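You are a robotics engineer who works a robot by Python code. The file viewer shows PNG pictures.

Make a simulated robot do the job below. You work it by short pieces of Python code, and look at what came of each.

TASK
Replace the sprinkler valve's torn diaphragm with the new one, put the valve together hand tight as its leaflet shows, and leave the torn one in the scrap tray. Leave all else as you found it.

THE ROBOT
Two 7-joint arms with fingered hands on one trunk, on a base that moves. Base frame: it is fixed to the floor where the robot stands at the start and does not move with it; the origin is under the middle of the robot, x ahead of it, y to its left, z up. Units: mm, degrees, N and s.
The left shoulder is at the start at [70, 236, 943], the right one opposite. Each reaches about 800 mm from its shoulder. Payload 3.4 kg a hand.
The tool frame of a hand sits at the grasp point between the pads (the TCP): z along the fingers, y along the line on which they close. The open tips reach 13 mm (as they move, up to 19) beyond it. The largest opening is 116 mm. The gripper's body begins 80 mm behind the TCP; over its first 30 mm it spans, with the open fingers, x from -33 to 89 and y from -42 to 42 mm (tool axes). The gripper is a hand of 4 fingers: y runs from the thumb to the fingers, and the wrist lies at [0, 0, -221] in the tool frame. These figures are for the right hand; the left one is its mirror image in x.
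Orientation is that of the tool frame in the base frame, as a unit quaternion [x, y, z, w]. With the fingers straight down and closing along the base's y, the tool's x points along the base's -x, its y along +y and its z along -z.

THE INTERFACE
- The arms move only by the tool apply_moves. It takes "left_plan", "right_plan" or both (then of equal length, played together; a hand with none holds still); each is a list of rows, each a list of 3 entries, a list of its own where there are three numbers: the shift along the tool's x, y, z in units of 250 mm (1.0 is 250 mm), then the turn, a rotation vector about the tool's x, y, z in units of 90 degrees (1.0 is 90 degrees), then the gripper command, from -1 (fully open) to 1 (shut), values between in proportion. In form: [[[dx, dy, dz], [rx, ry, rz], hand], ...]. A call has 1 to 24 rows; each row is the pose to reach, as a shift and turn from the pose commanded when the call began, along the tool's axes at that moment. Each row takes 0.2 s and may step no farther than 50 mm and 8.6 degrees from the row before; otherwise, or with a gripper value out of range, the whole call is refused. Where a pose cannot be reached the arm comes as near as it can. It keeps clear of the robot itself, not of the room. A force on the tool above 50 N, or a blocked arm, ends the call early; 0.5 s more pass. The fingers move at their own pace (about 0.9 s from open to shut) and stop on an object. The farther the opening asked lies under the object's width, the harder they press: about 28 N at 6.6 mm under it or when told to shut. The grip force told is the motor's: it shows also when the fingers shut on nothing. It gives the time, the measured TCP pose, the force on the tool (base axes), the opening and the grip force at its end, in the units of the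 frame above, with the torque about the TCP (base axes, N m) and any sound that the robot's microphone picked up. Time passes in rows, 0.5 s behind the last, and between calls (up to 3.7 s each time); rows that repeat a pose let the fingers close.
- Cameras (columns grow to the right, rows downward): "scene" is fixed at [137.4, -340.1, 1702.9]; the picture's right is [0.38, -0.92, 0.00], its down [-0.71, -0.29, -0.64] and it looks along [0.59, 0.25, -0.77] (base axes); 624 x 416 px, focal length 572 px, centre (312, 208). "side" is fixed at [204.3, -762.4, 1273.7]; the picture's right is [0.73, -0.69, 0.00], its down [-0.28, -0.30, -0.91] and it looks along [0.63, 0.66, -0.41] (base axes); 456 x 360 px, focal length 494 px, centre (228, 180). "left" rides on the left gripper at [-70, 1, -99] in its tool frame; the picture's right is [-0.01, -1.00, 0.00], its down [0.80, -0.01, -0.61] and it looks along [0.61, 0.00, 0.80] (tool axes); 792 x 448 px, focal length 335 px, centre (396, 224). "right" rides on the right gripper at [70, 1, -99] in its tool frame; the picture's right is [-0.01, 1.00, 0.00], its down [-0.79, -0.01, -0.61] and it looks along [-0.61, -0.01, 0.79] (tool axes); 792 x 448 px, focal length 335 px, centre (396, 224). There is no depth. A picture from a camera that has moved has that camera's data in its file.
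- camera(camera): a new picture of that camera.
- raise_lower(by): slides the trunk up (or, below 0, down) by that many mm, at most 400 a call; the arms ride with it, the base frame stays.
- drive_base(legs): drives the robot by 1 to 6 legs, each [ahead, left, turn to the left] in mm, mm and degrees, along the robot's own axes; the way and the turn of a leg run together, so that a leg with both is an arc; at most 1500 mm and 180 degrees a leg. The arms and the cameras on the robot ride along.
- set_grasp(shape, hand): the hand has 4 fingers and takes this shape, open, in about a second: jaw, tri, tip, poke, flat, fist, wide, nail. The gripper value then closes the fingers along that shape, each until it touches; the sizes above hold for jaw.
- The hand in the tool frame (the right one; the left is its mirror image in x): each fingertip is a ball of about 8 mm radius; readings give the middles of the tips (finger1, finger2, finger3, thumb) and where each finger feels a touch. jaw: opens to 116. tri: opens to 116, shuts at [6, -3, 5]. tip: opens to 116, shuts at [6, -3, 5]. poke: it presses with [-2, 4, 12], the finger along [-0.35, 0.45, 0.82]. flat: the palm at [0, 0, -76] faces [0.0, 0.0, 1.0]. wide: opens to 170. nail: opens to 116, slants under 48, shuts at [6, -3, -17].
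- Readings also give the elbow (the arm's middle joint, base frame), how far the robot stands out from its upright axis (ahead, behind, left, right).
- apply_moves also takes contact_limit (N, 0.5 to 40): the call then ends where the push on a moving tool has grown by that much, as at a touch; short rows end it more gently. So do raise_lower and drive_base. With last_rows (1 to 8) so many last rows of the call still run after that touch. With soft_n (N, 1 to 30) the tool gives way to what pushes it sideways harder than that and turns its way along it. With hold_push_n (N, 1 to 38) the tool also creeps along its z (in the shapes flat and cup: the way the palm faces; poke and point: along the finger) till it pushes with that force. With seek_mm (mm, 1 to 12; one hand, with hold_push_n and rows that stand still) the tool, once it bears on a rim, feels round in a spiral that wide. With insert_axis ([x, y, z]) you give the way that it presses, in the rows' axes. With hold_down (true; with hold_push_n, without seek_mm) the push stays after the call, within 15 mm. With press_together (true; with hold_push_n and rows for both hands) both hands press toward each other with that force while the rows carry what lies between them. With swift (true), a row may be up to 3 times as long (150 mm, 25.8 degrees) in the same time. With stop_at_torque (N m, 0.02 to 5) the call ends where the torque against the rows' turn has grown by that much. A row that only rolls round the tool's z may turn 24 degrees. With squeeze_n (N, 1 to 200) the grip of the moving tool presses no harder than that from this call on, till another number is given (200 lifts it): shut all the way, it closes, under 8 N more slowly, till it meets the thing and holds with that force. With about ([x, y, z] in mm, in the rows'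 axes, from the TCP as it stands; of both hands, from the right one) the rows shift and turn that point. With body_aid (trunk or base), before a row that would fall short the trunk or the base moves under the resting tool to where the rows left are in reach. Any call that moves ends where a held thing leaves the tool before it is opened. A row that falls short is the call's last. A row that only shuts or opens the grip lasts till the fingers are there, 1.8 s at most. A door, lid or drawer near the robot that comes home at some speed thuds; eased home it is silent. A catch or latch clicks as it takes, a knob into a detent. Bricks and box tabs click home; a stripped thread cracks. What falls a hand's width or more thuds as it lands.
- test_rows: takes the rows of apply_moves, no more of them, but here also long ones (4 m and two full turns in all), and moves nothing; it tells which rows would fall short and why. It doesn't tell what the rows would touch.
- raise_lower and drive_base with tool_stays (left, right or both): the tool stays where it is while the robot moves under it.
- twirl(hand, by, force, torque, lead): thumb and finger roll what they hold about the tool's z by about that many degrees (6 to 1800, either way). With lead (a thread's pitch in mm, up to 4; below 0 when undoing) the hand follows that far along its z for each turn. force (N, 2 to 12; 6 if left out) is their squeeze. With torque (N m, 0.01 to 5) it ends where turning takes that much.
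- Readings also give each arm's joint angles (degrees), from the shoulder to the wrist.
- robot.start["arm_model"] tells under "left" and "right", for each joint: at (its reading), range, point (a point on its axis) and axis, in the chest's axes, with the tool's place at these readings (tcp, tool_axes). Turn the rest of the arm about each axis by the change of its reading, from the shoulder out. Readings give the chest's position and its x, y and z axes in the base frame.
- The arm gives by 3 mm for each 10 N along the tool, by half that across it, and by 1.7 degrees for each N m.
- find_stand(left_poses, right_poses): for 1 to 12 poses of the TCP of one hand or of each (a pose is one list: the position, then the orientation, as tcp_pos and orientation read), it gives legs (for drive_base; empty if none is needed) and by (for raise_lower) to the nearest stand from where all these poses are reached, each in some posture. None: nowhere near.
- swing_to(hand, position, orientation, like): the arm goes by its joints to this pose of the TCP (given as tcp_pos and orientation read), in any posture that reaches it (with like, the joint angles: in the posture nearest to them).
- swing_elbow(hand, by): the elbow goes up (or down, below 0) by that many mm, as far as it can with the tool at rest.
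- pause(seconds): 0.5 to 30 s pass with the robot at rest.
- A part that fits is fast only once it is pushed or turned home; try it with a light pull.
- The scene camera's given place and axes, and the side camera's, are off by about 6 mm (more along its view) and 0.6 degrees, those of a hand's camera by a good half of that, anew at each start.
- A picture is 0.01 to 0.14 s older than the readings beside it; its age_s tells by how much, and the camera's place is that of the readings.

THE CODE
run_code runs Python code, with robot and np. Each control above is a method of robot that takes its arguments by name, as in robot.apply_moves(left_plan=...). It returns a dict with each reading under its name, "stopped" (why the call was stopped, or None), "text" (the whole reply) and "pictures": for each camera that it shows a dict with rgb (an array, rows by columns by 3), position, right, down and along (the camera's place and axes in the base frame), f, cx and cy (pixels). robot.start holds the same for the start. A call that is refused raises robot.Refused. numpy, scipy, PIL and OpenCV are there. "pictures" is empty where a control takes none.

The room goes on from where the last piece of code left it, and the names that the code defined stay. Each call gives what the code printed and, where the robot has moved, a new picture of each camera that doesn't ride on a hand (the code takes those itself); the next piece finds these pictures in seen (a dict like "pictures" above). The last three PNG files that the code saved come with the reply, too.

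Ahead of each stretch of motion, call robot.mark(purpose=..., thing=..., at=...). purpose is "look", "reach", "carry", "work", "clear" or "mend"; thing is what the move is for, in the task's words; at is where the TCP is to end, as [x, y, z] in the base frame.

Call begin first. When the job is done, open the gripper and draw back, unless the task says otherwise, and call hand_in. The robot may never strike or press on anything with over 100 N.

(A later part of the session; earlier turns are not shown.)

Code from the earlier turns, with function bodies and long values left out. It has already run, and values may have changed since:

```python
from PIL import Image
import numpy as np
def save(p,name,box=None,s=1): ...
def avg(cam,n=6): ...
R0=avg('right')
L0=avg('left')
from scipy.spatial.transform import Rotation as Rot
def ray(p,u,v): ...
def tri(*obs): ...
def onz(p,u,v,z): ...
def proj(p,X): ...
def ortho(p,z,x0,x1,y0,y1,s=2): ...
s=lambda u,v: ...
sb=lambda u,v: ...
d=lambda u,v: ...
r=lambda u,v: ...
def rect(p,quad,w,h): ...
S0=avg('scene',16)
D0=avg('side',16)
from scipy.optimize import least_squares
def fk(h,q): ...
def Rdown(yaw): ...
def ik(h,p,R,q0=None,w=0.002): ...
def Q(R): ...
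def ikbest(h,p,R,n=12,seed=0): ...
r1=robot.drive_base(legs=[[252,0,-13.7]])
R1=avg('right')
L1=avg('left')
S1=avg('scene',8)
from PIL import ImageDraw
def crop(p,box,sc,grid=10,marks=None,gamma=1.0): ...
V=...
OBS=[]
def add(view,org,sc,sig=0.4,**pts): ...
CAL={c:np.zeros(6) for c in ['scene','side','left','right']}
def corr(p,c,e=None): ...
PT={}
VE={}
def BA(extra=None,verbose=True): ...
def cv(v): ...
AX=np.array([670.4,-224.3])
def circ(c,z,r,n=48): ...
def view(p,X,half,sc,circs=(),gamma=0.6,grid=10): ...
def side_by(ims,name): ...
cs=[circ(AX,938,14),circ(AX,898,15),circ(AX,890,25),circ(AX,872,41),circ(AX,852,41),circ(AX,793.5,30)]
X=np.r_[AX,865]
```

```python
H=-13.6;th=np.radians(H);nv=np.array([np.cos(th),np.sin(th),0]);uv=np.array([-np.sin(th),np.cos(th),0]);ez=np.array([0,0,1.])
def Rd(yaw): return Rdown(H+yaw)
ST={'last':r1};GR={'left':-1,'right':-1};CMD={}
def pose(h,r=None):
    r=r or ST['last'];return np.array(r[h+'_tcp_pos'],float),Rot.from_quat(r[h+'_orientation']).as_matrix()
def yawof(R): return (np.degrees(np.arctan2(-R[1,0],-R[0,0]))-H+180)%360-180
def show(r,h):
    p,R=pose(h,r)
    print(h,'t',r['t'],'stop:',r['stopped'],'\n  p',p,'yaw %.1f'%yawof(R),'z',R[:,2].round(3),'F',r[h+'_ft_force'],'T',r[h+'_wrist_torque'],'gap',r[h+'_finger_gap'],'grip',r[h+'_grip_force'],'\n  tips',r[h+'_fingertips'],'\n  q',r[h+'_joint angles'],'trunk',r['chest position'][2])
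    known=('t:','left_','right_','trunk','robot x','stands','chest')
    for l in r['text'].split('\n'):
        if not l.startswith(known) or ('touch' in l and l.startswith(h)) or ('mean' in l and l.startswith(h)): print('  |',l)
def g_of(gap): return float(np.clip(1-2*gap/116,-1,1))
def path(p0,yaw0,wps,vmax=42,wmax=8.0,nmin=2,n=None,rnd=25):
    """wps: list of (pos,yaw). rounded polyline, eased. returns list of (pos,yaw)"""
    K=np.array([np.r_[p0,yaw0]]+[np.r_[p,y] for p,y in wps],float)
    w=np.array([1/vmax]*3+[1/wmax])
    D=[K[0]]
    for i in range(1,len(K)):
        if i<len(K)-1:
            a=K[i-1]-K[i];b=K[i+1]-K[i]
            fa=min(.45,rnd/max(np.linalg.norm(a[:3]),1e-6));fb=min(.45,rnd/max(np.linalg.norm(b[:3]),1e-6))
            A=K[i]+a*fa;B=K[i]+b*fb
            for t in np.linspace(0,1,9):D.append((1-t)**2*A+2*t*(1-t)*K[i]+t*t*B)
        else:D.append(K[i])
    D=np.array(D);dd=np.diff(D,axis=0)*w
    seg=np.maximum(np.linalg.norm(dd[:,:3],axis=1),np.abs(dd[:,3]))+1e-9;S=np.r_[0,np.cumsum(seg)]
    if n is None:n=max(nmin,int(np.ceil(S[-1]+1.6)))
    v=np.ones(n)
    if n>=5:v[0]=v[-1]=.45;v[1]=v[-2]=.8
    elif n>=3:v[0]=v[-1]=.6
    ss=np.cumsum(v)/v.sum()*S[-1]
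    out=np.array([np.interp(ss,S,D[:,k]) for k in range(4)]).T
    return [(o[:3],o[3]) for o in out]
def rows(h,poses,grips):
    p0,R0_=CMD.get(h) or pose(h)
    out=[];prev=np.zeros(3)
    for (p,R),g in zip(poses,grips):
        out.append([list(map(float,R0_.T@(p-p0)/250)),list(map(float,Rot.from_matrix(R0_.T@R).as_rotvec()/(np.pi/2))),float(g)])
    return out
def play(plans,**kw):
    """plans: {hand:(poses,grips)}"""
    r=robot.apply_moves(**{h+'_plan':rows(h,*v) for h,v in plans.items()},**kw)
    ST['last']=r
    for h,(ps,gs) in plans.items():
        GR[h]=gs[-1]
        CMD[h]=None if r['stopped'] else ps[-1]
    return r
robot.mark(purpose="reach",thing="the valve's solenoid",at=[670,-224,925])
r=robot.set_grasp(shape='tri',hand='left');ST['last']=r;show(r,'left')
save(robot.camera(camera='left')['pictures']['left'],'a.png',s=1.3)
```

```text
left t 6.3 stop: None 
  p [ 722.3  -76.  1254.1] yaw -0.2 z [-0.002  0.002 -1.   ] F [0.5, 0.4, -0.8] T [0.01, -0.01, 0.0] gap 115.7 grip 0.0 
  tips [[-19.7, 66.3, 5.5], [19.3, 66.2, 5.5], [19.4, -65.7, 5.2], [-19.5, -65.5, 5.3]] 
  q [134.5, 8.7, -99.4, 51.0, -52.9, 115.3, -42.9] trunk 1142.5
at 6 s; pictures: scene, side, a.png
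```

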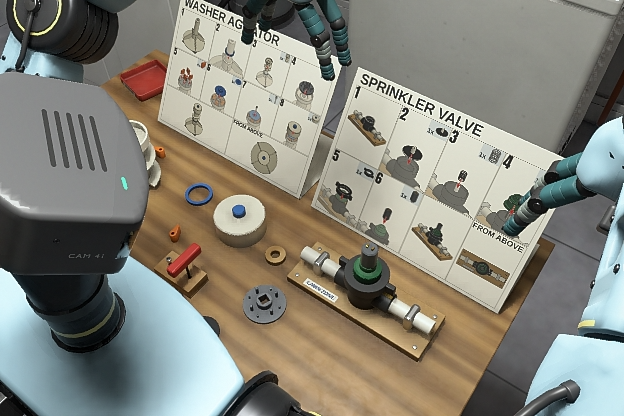

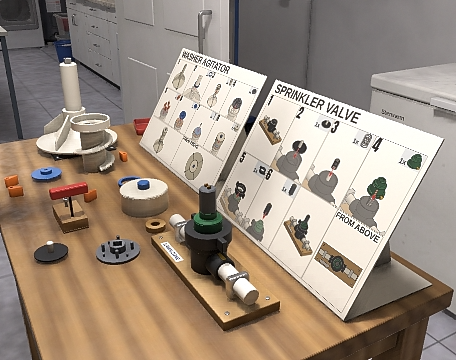

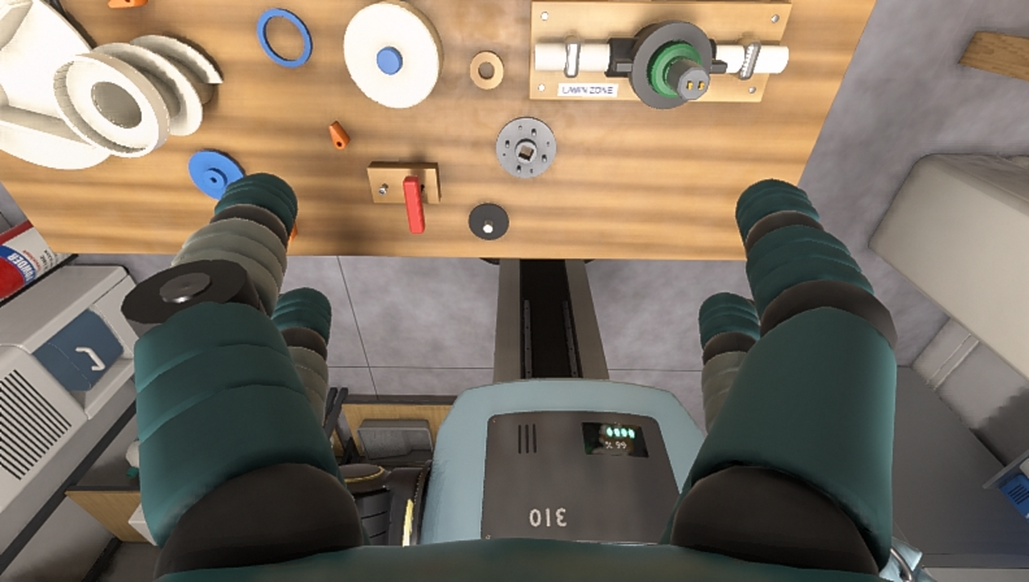

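```python
def mk(h,wps,g=None,yaw0=None,gspan=(0,1),**kw):
    p0,R0_=CMD.get(h) or pose(h)
    y0=yawof(R0_)
    ref=YAW.get(h,y0) if yaw0 is None else yaw0
    y0+=360*round((ref-y0)/360)
    pp=path(p0,y0,wps,**kw);n=len(pp)
    g=GR[h] if g is None else g
    t=np.clip((np.arange(1,n+1)/n-gspan[0])/(gspan[1]-gspan[0]),0,1)
    # change the grip in few big steps
    gs=[GR[h] if tt<=0 else g for tt in t]
    YAW[h]=wps[-1][1]
    return [(p,Rd(y)) for p,y in pp],gs
YAW={}
ps,gs=mk('left',[(np.r_[AX,990],-130)],g=g_of(46),gspan=(.4,1))
print(len(ps));print(robot.test_rows(left_plan=rows('left',ps,gs))['text'])
r=play({'left':(ps,gs)});show(r,'left')
L2=avg('left');save(L2,'a.png',s=2)
```

```text
18
every row is in reach
left fingertips at the last pose, as now bent (base frame): [[694.0, -287.0, 986.0], [724.0, -265.0, 986.0], [646.0, -158.0, 986.0], [615.0, -181.0, 986.0]]
left t 11.2 stop: None 
  p [ 668.6 -223.7  990.1] yaw -130.0 z [ 0.  0. -1.] F [-0.5, -0.4, 1.0] T [-0.03, 0.01, 0.01] gap 46.2 grip 0.1 
  tips [[-19.2, 29.8, 4.3], [18.8, 30.3, 4.2], [19.2, -31.2, 4.1], [-19.2, -30.6, 3.9]] 
  q [106.3, -2.8, -97.5, 70.5, -71.9, 87.7, -147.9] trunk 1143.8
  | left joints allow a turn about the tool's z of: [20.0, -320.0]
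at 11 s; pictures: scene, side, a.png
```

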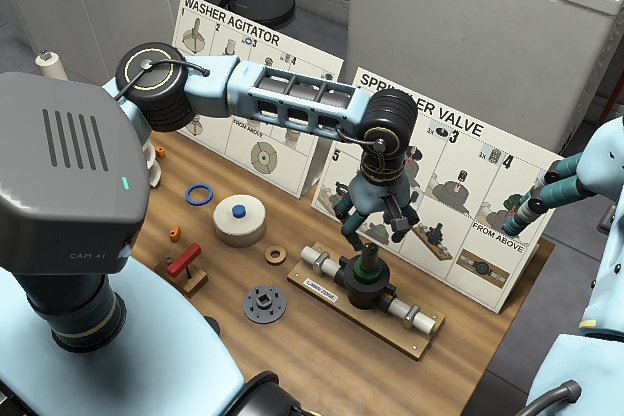

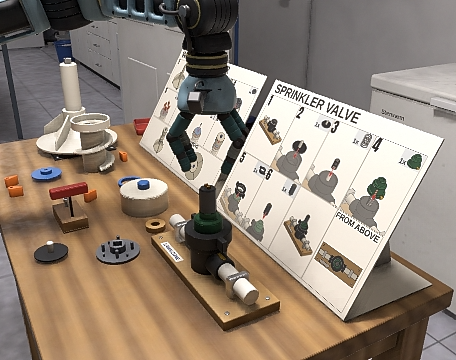

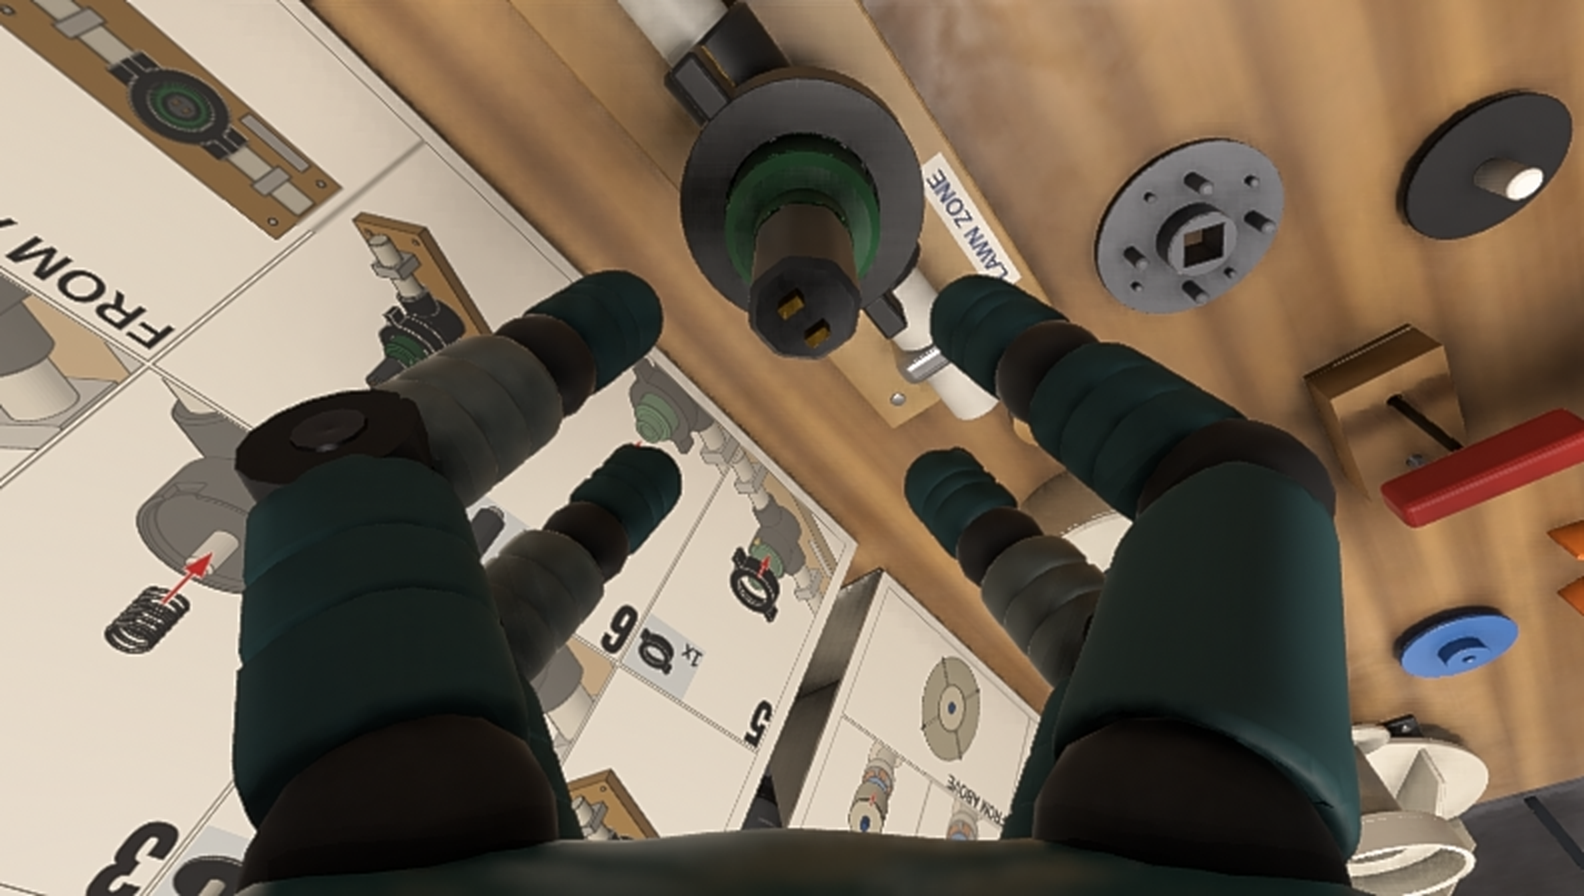

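```python
V['L2']=(L2,'left')
crop(L2,(320,0,540,220),6,10,gamma=.55).save('a.png')
crop(L2,(530,30,792,170),6,10,gamma=.8).save('b.png')
print({k:proj(cv('L2'),PT[k]).round(1) for k in('sol','sBL','gsq','dia','cBL')})
S2=avg('scene');D2=avg('side')
side_by([view(corr(D2,CAL['side']),np.r_[AX,970],(45,55),8),view(corr(S2,CAL['scene']),np.r_[AX,970],(45,55),8)],'c.png')
```

```text
{'sol': array([394.7, 149.4]), 'sBL': array([444.9, 196.8]), 'gsq': array([596.8, 120.3]), 'dia': array([755.3,  89.3]), 'cBL': array([442.9, 211.7])}
at 11 s; pictures: a.png, b.png, c.png
```

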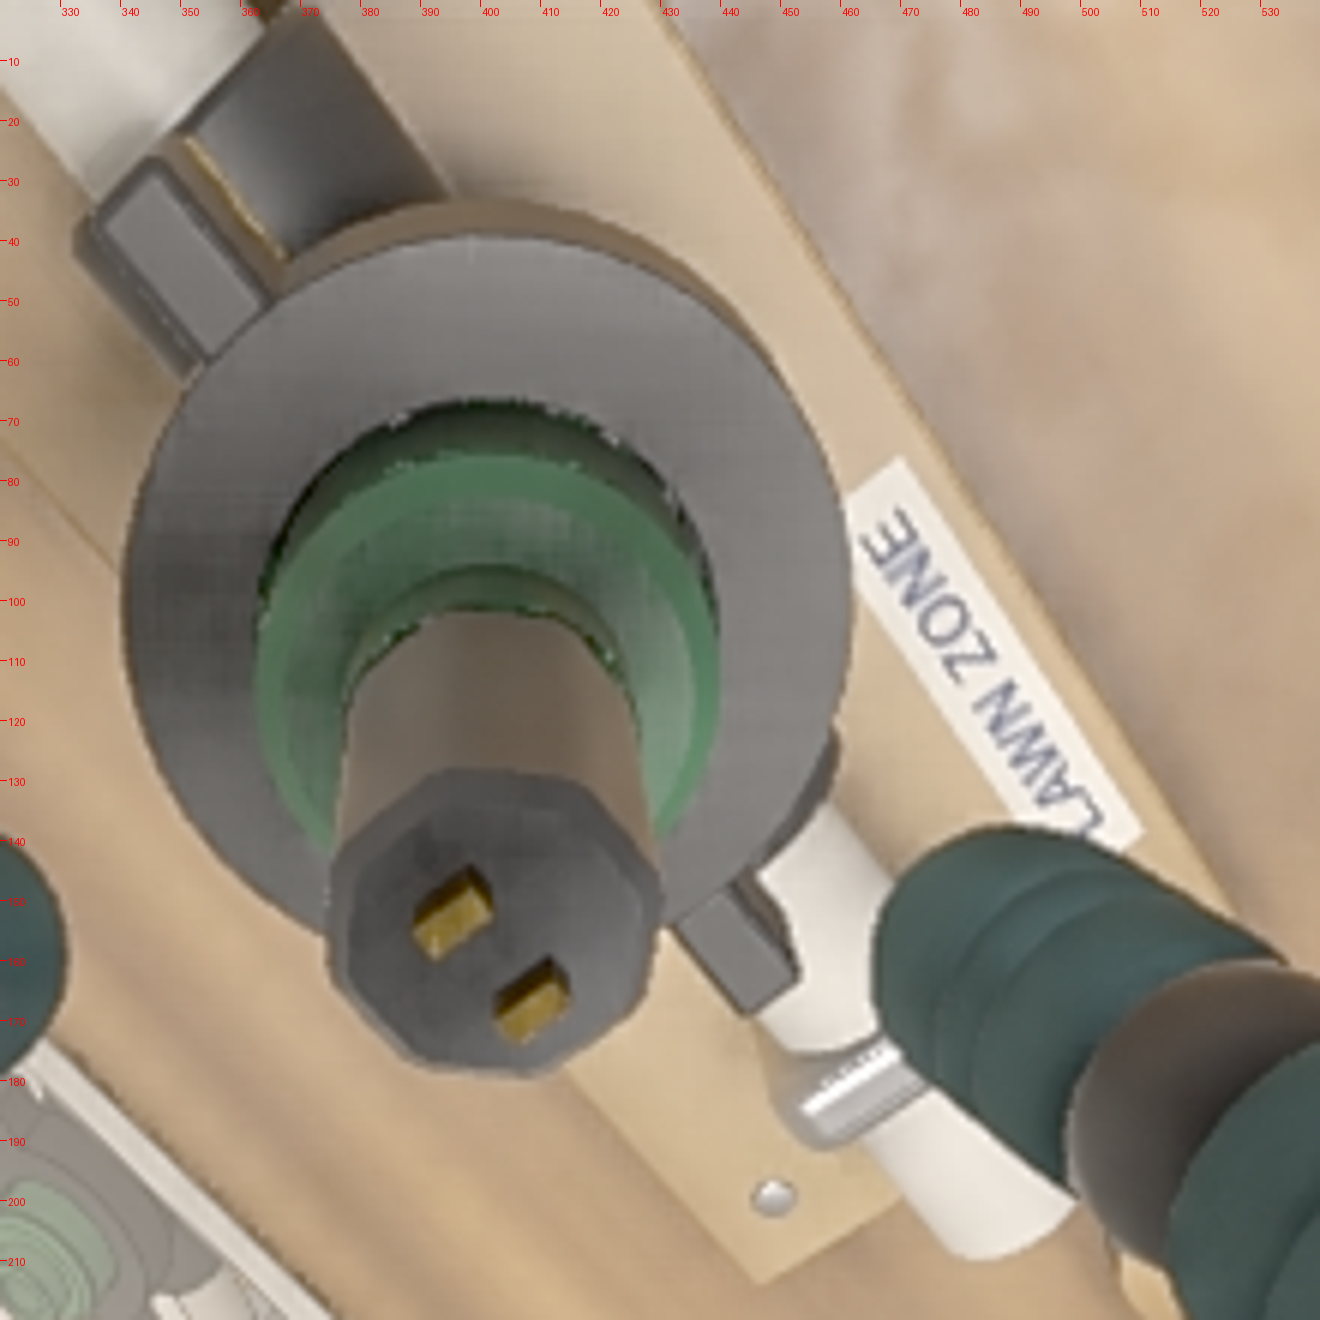

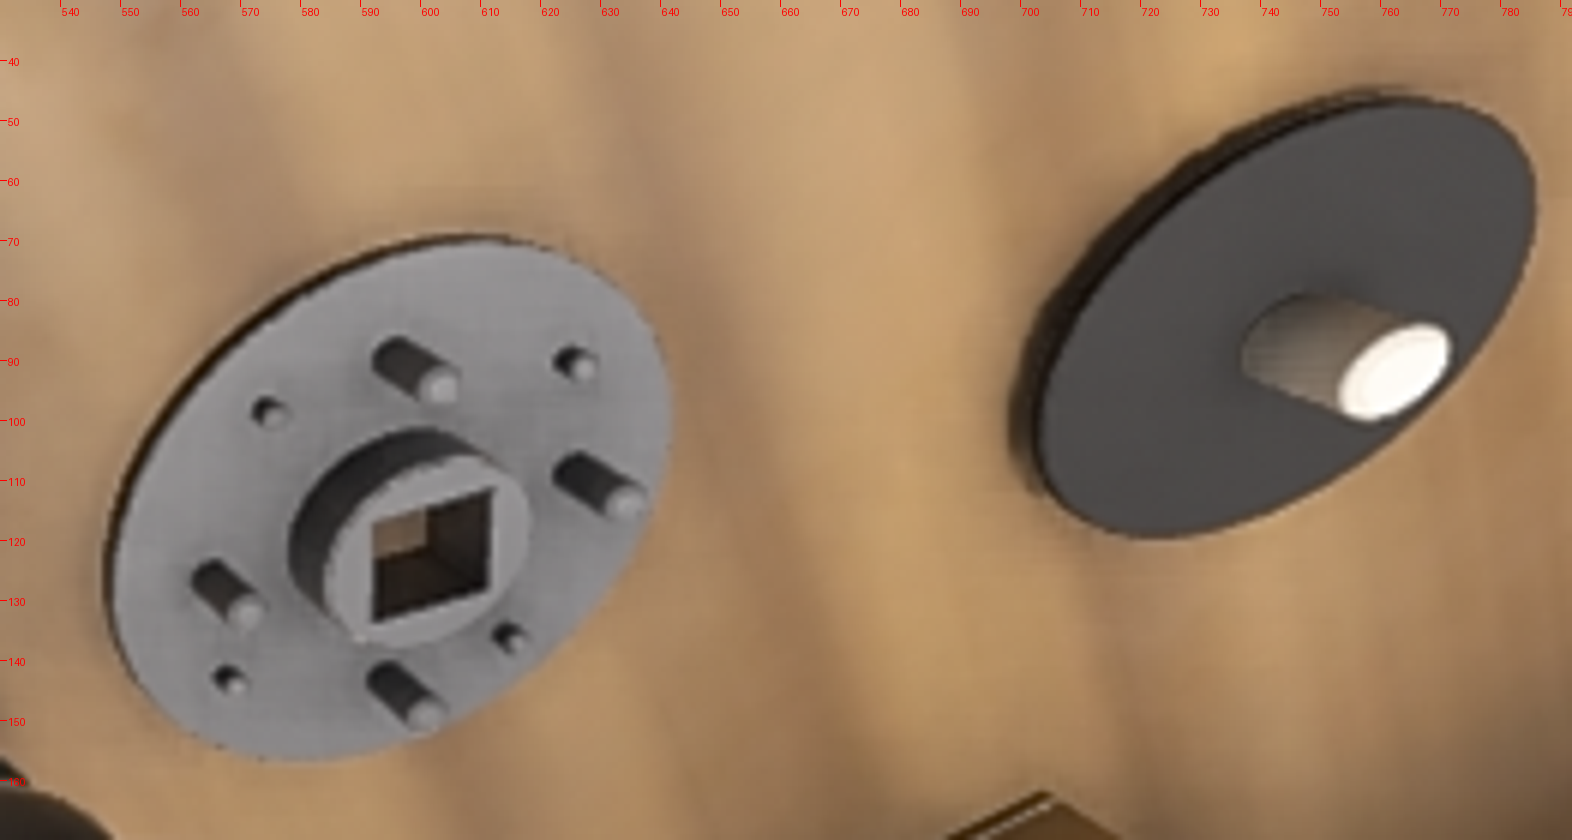

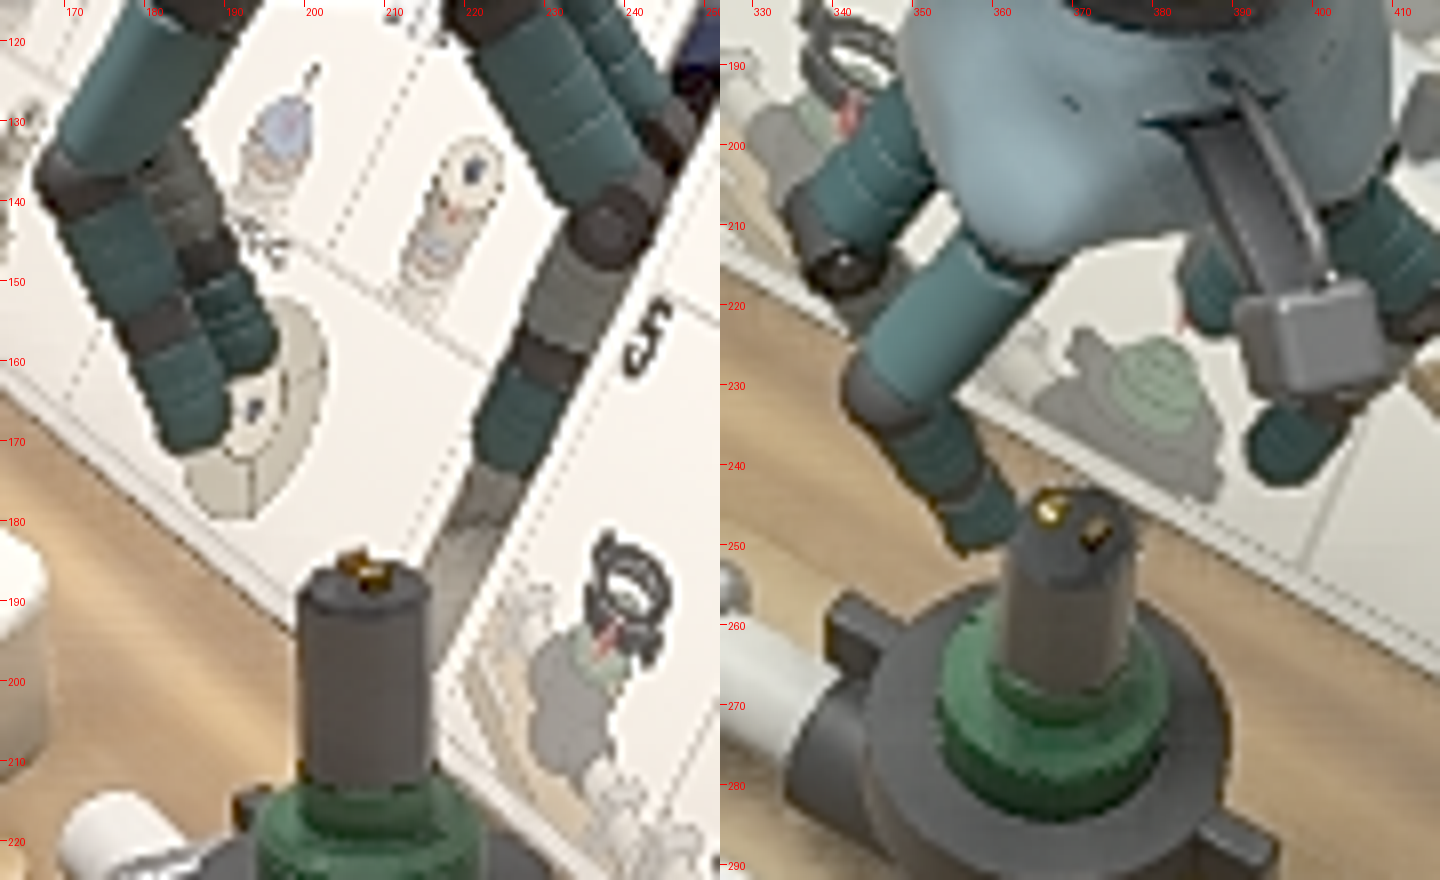

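```python
add('L2',(320,0),6,sol=(494,930),sBL=(774,1197),cBL=(763,1285))
add('L2',(530,30),6,gsq=(431,554),dia=(1394,372))
BA()
AX=PT['sol'][:2].copy();print(np.mean([PT[k] for k in('sFL','sFR','sBL','sBR')],0))
zt=PT['sol'][2]
def octa(c,z,r,a0=0,n=8,k=6):
    a=np.radians(H+a0+180/n+np.arange(n+1)*360/n);P_=np.c_[c[0]+r/np.cos(np.pi/n)*np.cos(a),c[1]+r/np.cos(np.pi/n)*np.sin(a),np.full(n+1,z)]
    return np.concatenate([np.linspace(P_[i],P_[i+1],k,endpoint=False) for i in range(n)])
cs=[octa(AX,zt-1,13),octa(AX,zt-40,13),circ(AX,zt-53,24),circ(AX,zt-70,39),circ(AX,zt-91,39)]
crop(cv('L2'),(320,0,540,220),6,10,np.concatenate([proj(cv('L2'),c) for c in cs]),gamma=.55).save('a.png')
print(L2['position'],pose('left')[0]+pose('left')[1]@[-70,1,-99])
```

```text
cost 16.171697459408747
scene [ 2.4   1.69  3.01 -0.48 -0.02  0.43]
side [-0.94 -1.83 -0.13  0.11  0.03  0.14]
left [-1.48 -0.96  0.39 -0.12 -0.07 -0.21]
right [ 3.32  0.48 -1.43 -0.19  0.14  0.02]
cBL [750.4 -97.9 795.9] [1.  0.9 2.8]
cBR [ 685.3 -369.2  793.7] [1.1 1.1 2.8]
cFL [655.4 -75.5 794.9] [0.9 1.  2.8]
cFR [ 589.6 -346.2  794.8] [1.  1.  2.8]
dia [500.2  18.5 806. ] [1.  1.1 2.6]
gsq [592.7 -57.8 799.3] [0.8 0.9 2.7]
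knob [735.8  61.7 835.6] [1.  1.3 2.9]
lTL [ 984.6  -86.2 1042.9] [2.8 1.8 3. ]
lTR [ 878.9 -493.  1041.8] [2.3 1.5 2.6]
sBL [ 735.1 -108.8  795.6] [1.  0.9 2.7]
sBR [ 675.8 -352.2  795.6] [1.  1.  2.7]
sFL [664.9 -91.6 795.6] [0.9 0.9 2.7]
sFR [ 606.1 -334.9  795.6] [1.  1.  2.7]
sol [ 670.9 -221.8  939.4] [0.7 0.7 2.3]
wood [695.7 -32.4 789.1] [1.  1.1 2.9]
{'R0': array([ 0.24,  0.51,  0.54, -0.08, -0.07, -0.04]), 'R1': array([ 0.12, -0.01, -0.06, -0.01,  0.04,  0.01]), 'L0': array([ 0.22,  0.05, -0.01, -0.  ,  0.01,  0.01]), 'L1': array([ 0.  ,  0.15, -0.14, -0.04,  0.05, -0.05]), 'L2': array([-0.09, -0.2 ,  0.15,  0.02, -0.06,  0.02])}
[ 670.48943107 -221.89281101  795.62772739]
[ 614.3 -265.5 1090.6] [ 612.82317882 -266.00775601 1089.1       ]
at 11 s; pictures: a.png
```

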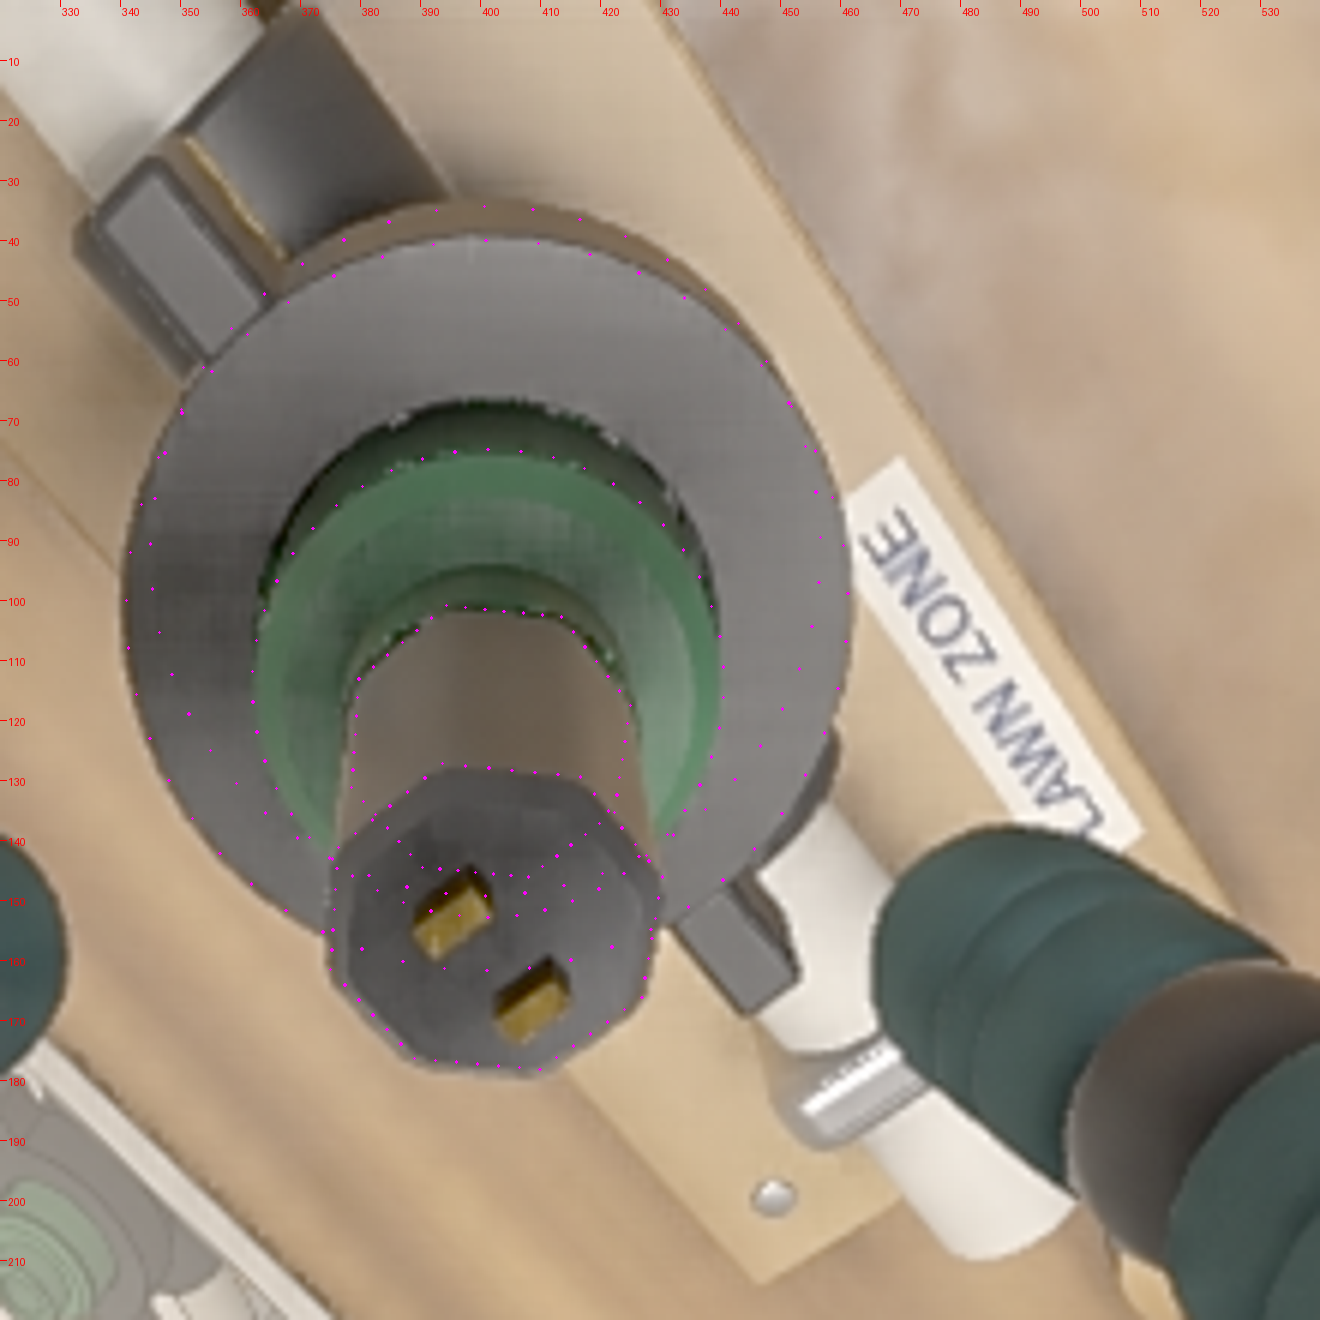

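```python
PIN={'left':np.array([-19.2,-0.3,4.3]),'right':np.array([19.2,0,4.3])}
LOG=[]
def mk(h,wps,g=None,off=None,gat=0.0,**kw):
    """waypoints are for the tool point off"""
    off=np.zeros(3) if off is None else np.array(off,float)
    p0,R0_=CMD.get(h) or pose(h)
    y0=yawof(R0_);y0+=360*round((YAW.get(h,y0)-y0)/360)
    pp=path(p0+R0_@off,y0,wps,**kw);n=len(pp)
    g=GR[h] if g is None else g
    gs=[g if i>=gat*n else GR[h] for i in range(n)]
    return [(p-Rd(y)@off,Rd(y)) for p,y in pp],gs,[y for p,y in pp]
def hold(pl,g,n=1):
    return pl[0]+[pl[0][-1]]*n,pl[1]+[g]*n,pl[2]+[pl[2][-1]]*n
def cat(a,b): return a[0]+b[0],a[1]+b[1],a[2]+b[2]
def play(plans,**kw):
    q7={h:ST['last'][h+'_joint angles'][6] for h in plans}
    r=robot.apply_moves(**{h+'_plan':rows(h,v[0],v[1]) for h,v in plans.items()},**kw)
    ST['last']=r
    for h,(ps,gs,ys) in plans.items():
        if r['stopped']:
            CMD[h]=None;y=yawof(pose(h)[1]);ref=YAW.get(h,y)+(r[h+'_joint angles'][6]-q7[h])*(1 if h=='left' else -1)
            YAW[h]=y+360*round((ref-y)/360)
        else:
            CMD[h]=ps[-1];YAW[h]=ys[-1]
            e=pose(h)[0]-ps[-1][0];LOG.append((h,e,np.array(r[h+'_ft_force'])));print('  read-cmd',h,e.round(1))
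        GR[h]=gs[-1]
    return r
def pin(h,off=None):
    p,R_=pose(h);return (p+R_@(PIN[h] if off is None else off)).round(1)
ZS=927.
robot.mark(purpose="reach",thing="the valve's solenoid",at=list(np.r_[AX,ZS]-Rd(-135)@PIN['left']))
pl=mk('left',[(np.r_[AX,958],-135),(np.r_[AX,ZS],-135)],off=PIN['left'],vmax=16,rnd=10)
r=play({'left':pl});show(r,'left')
L3=avg('left',4);V['L3']=(L3,'left')
cs=[octa(AX,zt-1,13),octa(AX,zt-40,13),circ(AX,zt-53,24),circ(AX,zt-70,39)]
p,R_=pose('left');tips=[p+R_@t for t in r['left_fingertips']]
crop(cv('L3'),(270,20,530,280),5,10,np.concatenate([proj(cv('L3'),c) for c in cs+[tips]]),gamma=.55).save('a.png')
```

```text
read-cmd left [-1.   1.4  2.4]
left t 12.8 stop: None 
  p [ 686.4 -210.6  933.7] yaw -134.8 z [-0.004  0.001 -1.   ] F [0.3, 0.3, 0.3] T [0.0, 0.02, 0.0] gap 46.2 grip 0.1 
  tips [[-19.2, 29.8, 4.3], [18.8, 30.3, 4.2], [19.2, -31.2, 4.1], [-19.2, -30.6, 3.9]] 
  q [100.6, -0.4, -101.1, 72.0, -76.2, 82.8, -154.2] trunk 1143.8
  | left joints allow a turn about the tool's z of: [10.0, -340.0]
at 13 s; pictures: scene, side, a.png
```

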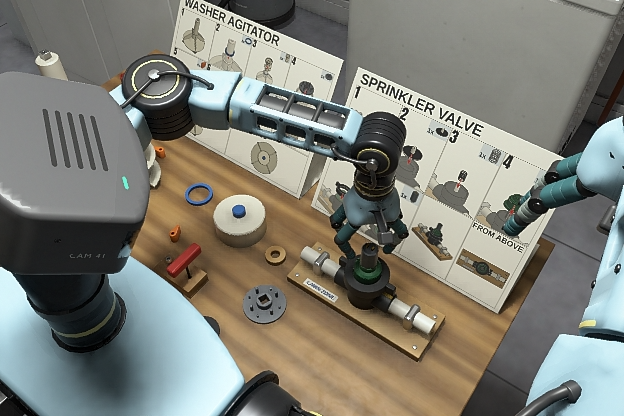

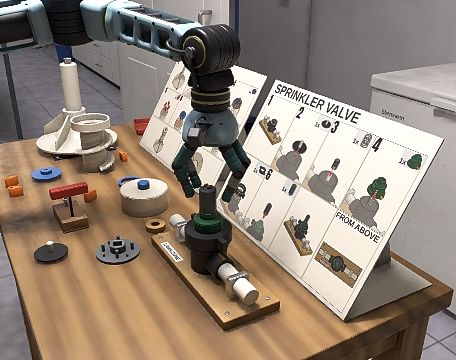

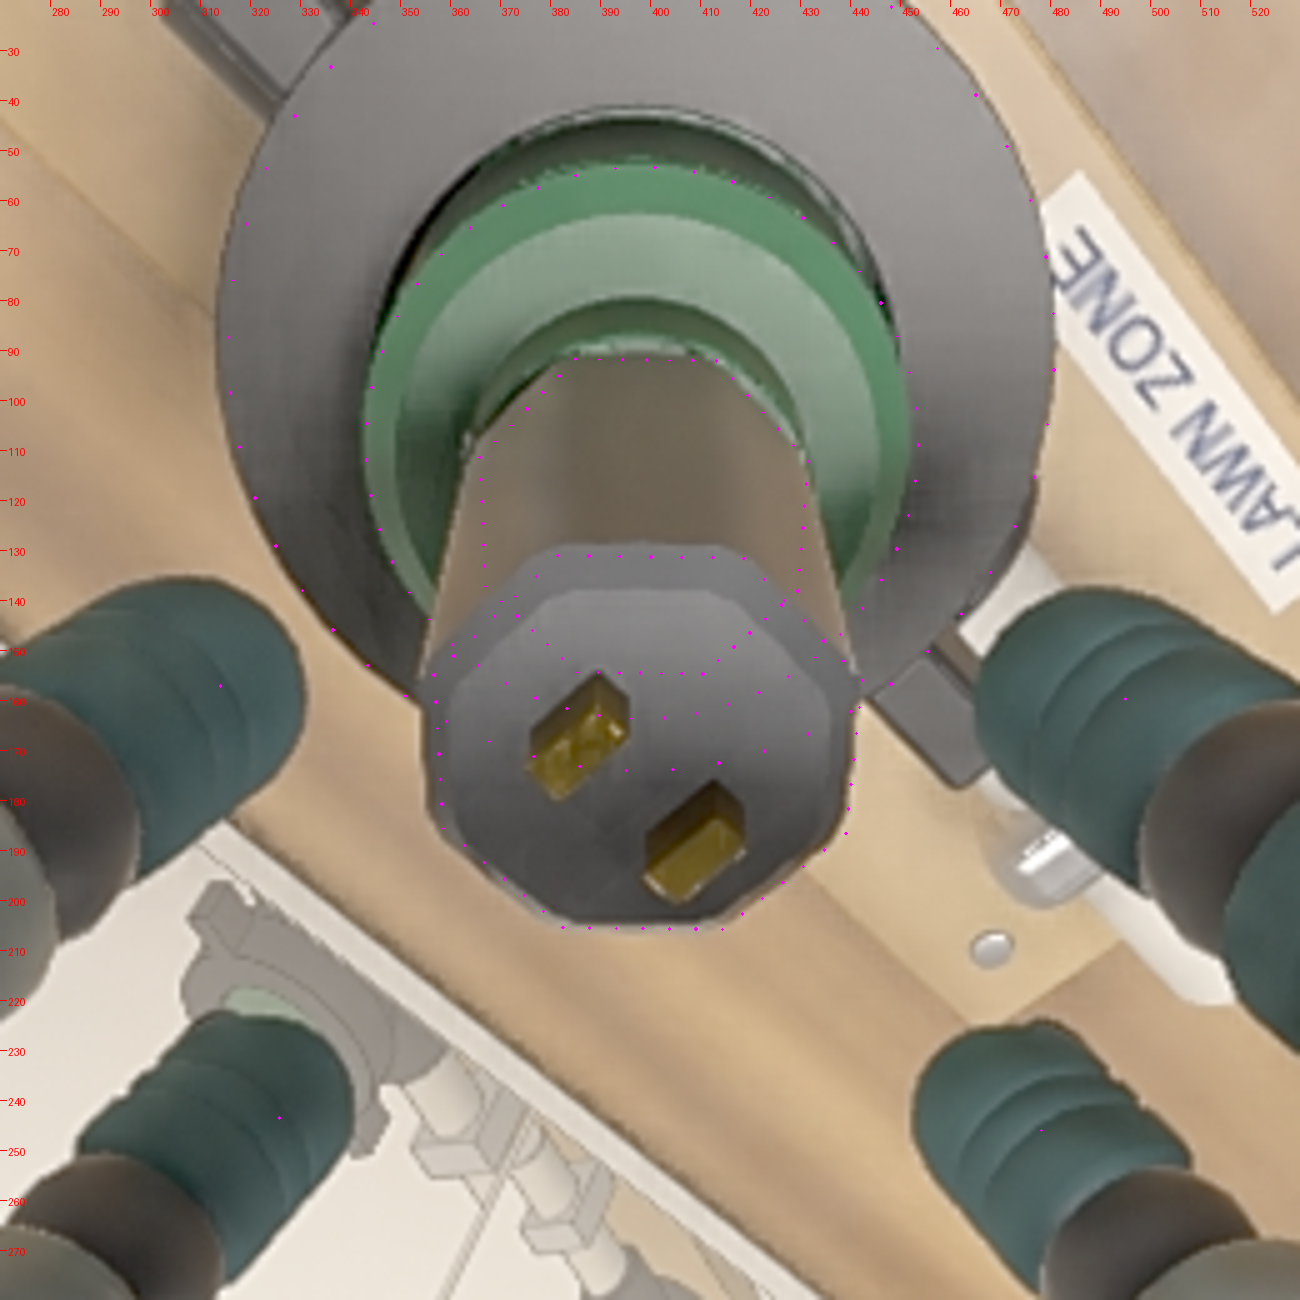

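```python
def camtool(h,p,ref=None):
    p0,R0_=ref or CMD.get(h) or pose(h)
    return (R0_.T@(p['position']-p0)).round(2),(R0_.T@np.array([p['right'],p['down'],p['along']]).T).T.round(4)
print(camtool('left',L3));print(camtool('left',L3,pose('left')));print(camtool('left',L2,(np.r_[670.4,-224.3,990],Rd(-130))))
robot.mark(purpose="work",thing="unscrew the solenoid",at=list(CMD['left'][0]))
here=lambda h:([CMD[h]],[GR[h]],[YAW[h]])
pl=([CMD['left']]*2,[g_of(17)]*2,[YAW['left']]*2)
r=play({'left':pl});show(r,'left')
```

```text
(array([-6.920e+01, -1.000e-01, -1.016e+02]), array([[-0.0114, -1.    , -0.0027],
       [ 0.7969, -0.0074, -0.6041],
       [ 0.6041, -0.009 ,  0.7969]]))
(array([-69.41,   1.14, -98.97]), array([[-8.300e-03, -1.000e+00,  3.000e-04],
       [ 7.949e-01, -6.800e-03, -6.067e-01],
       [ 6.067e-01, -4.700e-03,  7.949e-01]]))
(array([ -69.6 ,   -0.13, -100.6 ]), array([[-7.600e-03, -9.999e-01, -3.000e-04],
       [ 7.965e-01, -5.900e-03, -6.046e-01],
       [ 6.046e-01, -4.800e-03,  7.966e-01]]))
  read-cmd left [-0.   1.6  1.9]
left t 14.4 stop: None 
  p [ 687.4 -210.4  933.2] yaw -134.8 z [-0.002  0.001 -1.   ] F [1.4, 3.1, -0.6] T [0.02, -0.05, 0.02] gap 21.8 grip 22.4 
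  tips [[-18.8, 19.9, 3.7], [19.6, 5.2, -1.8], [19.1, -6.0, -0.1], [-18.2, -18.4, 3.4]] 
  q [100.6, -0.4, -101.2, 72.1, -76.3, 82.8, -154.1] trunk 1142.6
  | left_mean force: [0.31, 1.27, -0.05]
  | left_touch: [[-19.7, 14.0, 3.9], -, -, [-19.0, -13.1, 3.2]]
  | left joints allow a turn about the tool's z of: [10.0, -340.0]
at 14 s; pictures: scene, side
```

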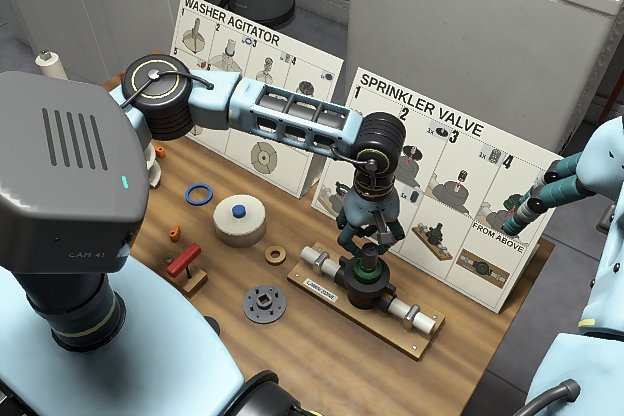

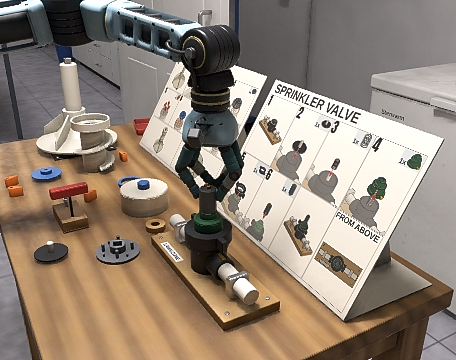

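```python
def turn(h,dyaw,off,dz=0,step=14,dxy=(0,0),g=None,n=None):
    p0,R0_=CMD.get(h) or pose(h);c=p0+R0_@off
    return mk(h,[(c+np.r_[dxy,dz],YAW[h]+dyaw)],off=off,wmax=step,g=g,n=n)
def tq(r,h,off):
    p,R_=pose(h,r);F=np.array(r[h+'_ft_force']);T=np.array(r[h+'_wrist_torque'])
    return (T-np.cross(R_@off/1000,F)).round(3)
PL=np.array([-19.2,0.2,3.6])
r=play({'left':turn('left',10,PL,step=4)},stop_at_torque=0.6);show(r,'left');print(tq(r,'left',PL))
L4=avg('left',3);crop(L4,(270,20,530,280),4,10,gamma=.55).save('a.png')
```

```text
read-cmd left [-0.5  0.7  2. ]
left t 16.1 stop: None 
  p [ 684.9 -208.7  933.3] yaw -125.5 z [-0.004 -0.001 -1.   ] F [1.4, 1.9, 2.7] T [-0.07, -0.03, -0.23] gap 21.7 grip 19.5 
  tips [[-18.8, 19.9, 3.7], [19.1, 5.8, 0.2], [19.1, -6.0, -0.1], [-16.9, -17.6, 4.4]] 
  q [101.0, 0.3, -101.5, 73.4, -75.9, 82.4, -144.2] trunk 1142.7
  | left_touch: [[-18.8, 14.3, 3.8], -, -, [-19.8, -12.5, 3.6]]
  | left joints allow a turn about the tool's z of: [30.0, -330.0]
[-0.042 -0.064 -0.22 ]
at 16 s; pictures: scene, side, a.png
```

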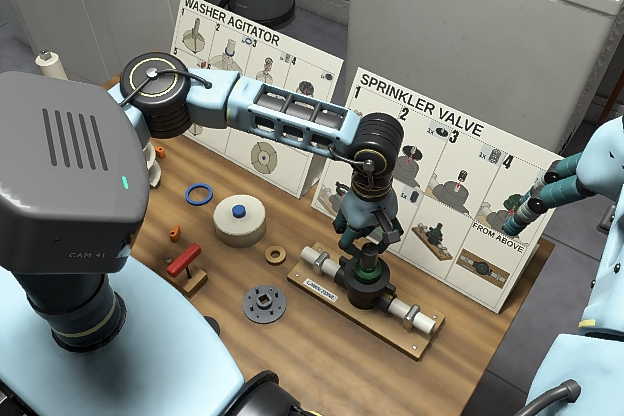

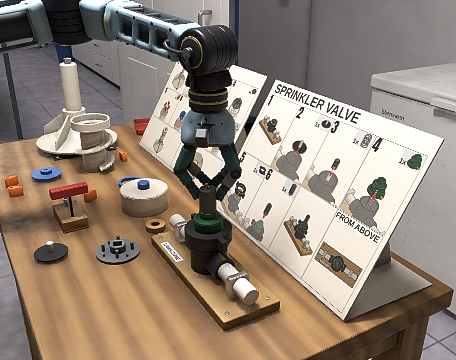

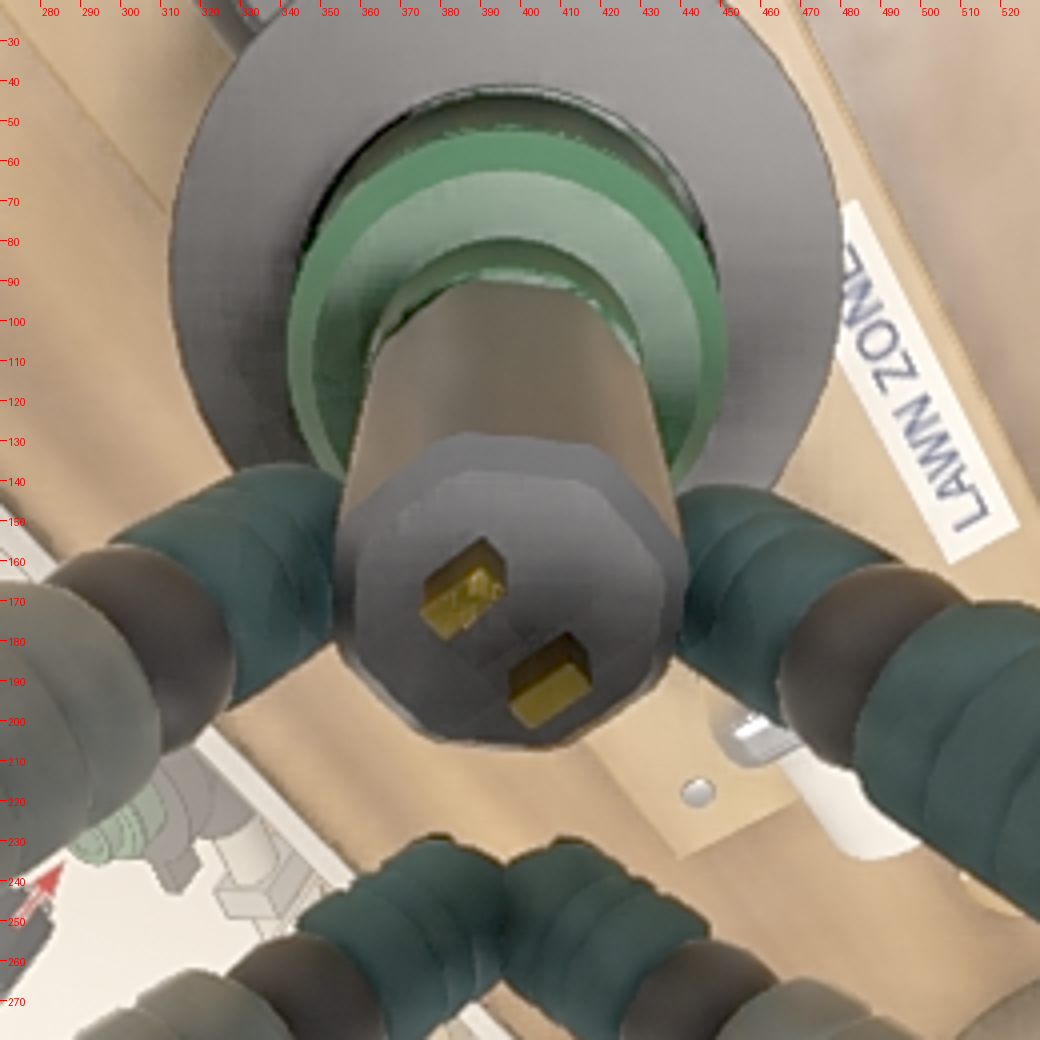

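```python
r=play({'left':turn('left',25,PL,step=6,g=1)},stop_at_torque=0.6);show(r,'left');print(tq(r,'left',PL))
L4=avg('left',3);crop(L4,(270,20,530,280),4,10,gamma=.55).save('a.png')
```

```text
read-cmd left [-0.6  2.8  1. ]
left t 17.9 stop: None 
  p [ 678.  -201.7  932.3] yaw -100.1 z [-0.003  0.001 -1.   ] F [0.3, 1.3, 1.6] T [-0.05, 0.04, -0.05] gap 20.7 grip 27.2 
  tips [[-18.8, 19.9, 3.7], [18.5, 4.8, -0.6], [19.1, -6.0, -0.1], [-17.4, -18.3, 3.7]] 
  q [103.0, 1.3, -103.8, 76.7, -74.0, 80.3, -117.4] trunk 1144.6
  | left_touch: [[-19.1, 14.1, 4.7], -, -, [-18.9, -13.3, 3.4]]
  | left joints allow a turn about the tool's z of: [50.0, -310.0]
[-0.026  0.029 -0.046]
at 18 s; pictures: scene, side, a.png
```

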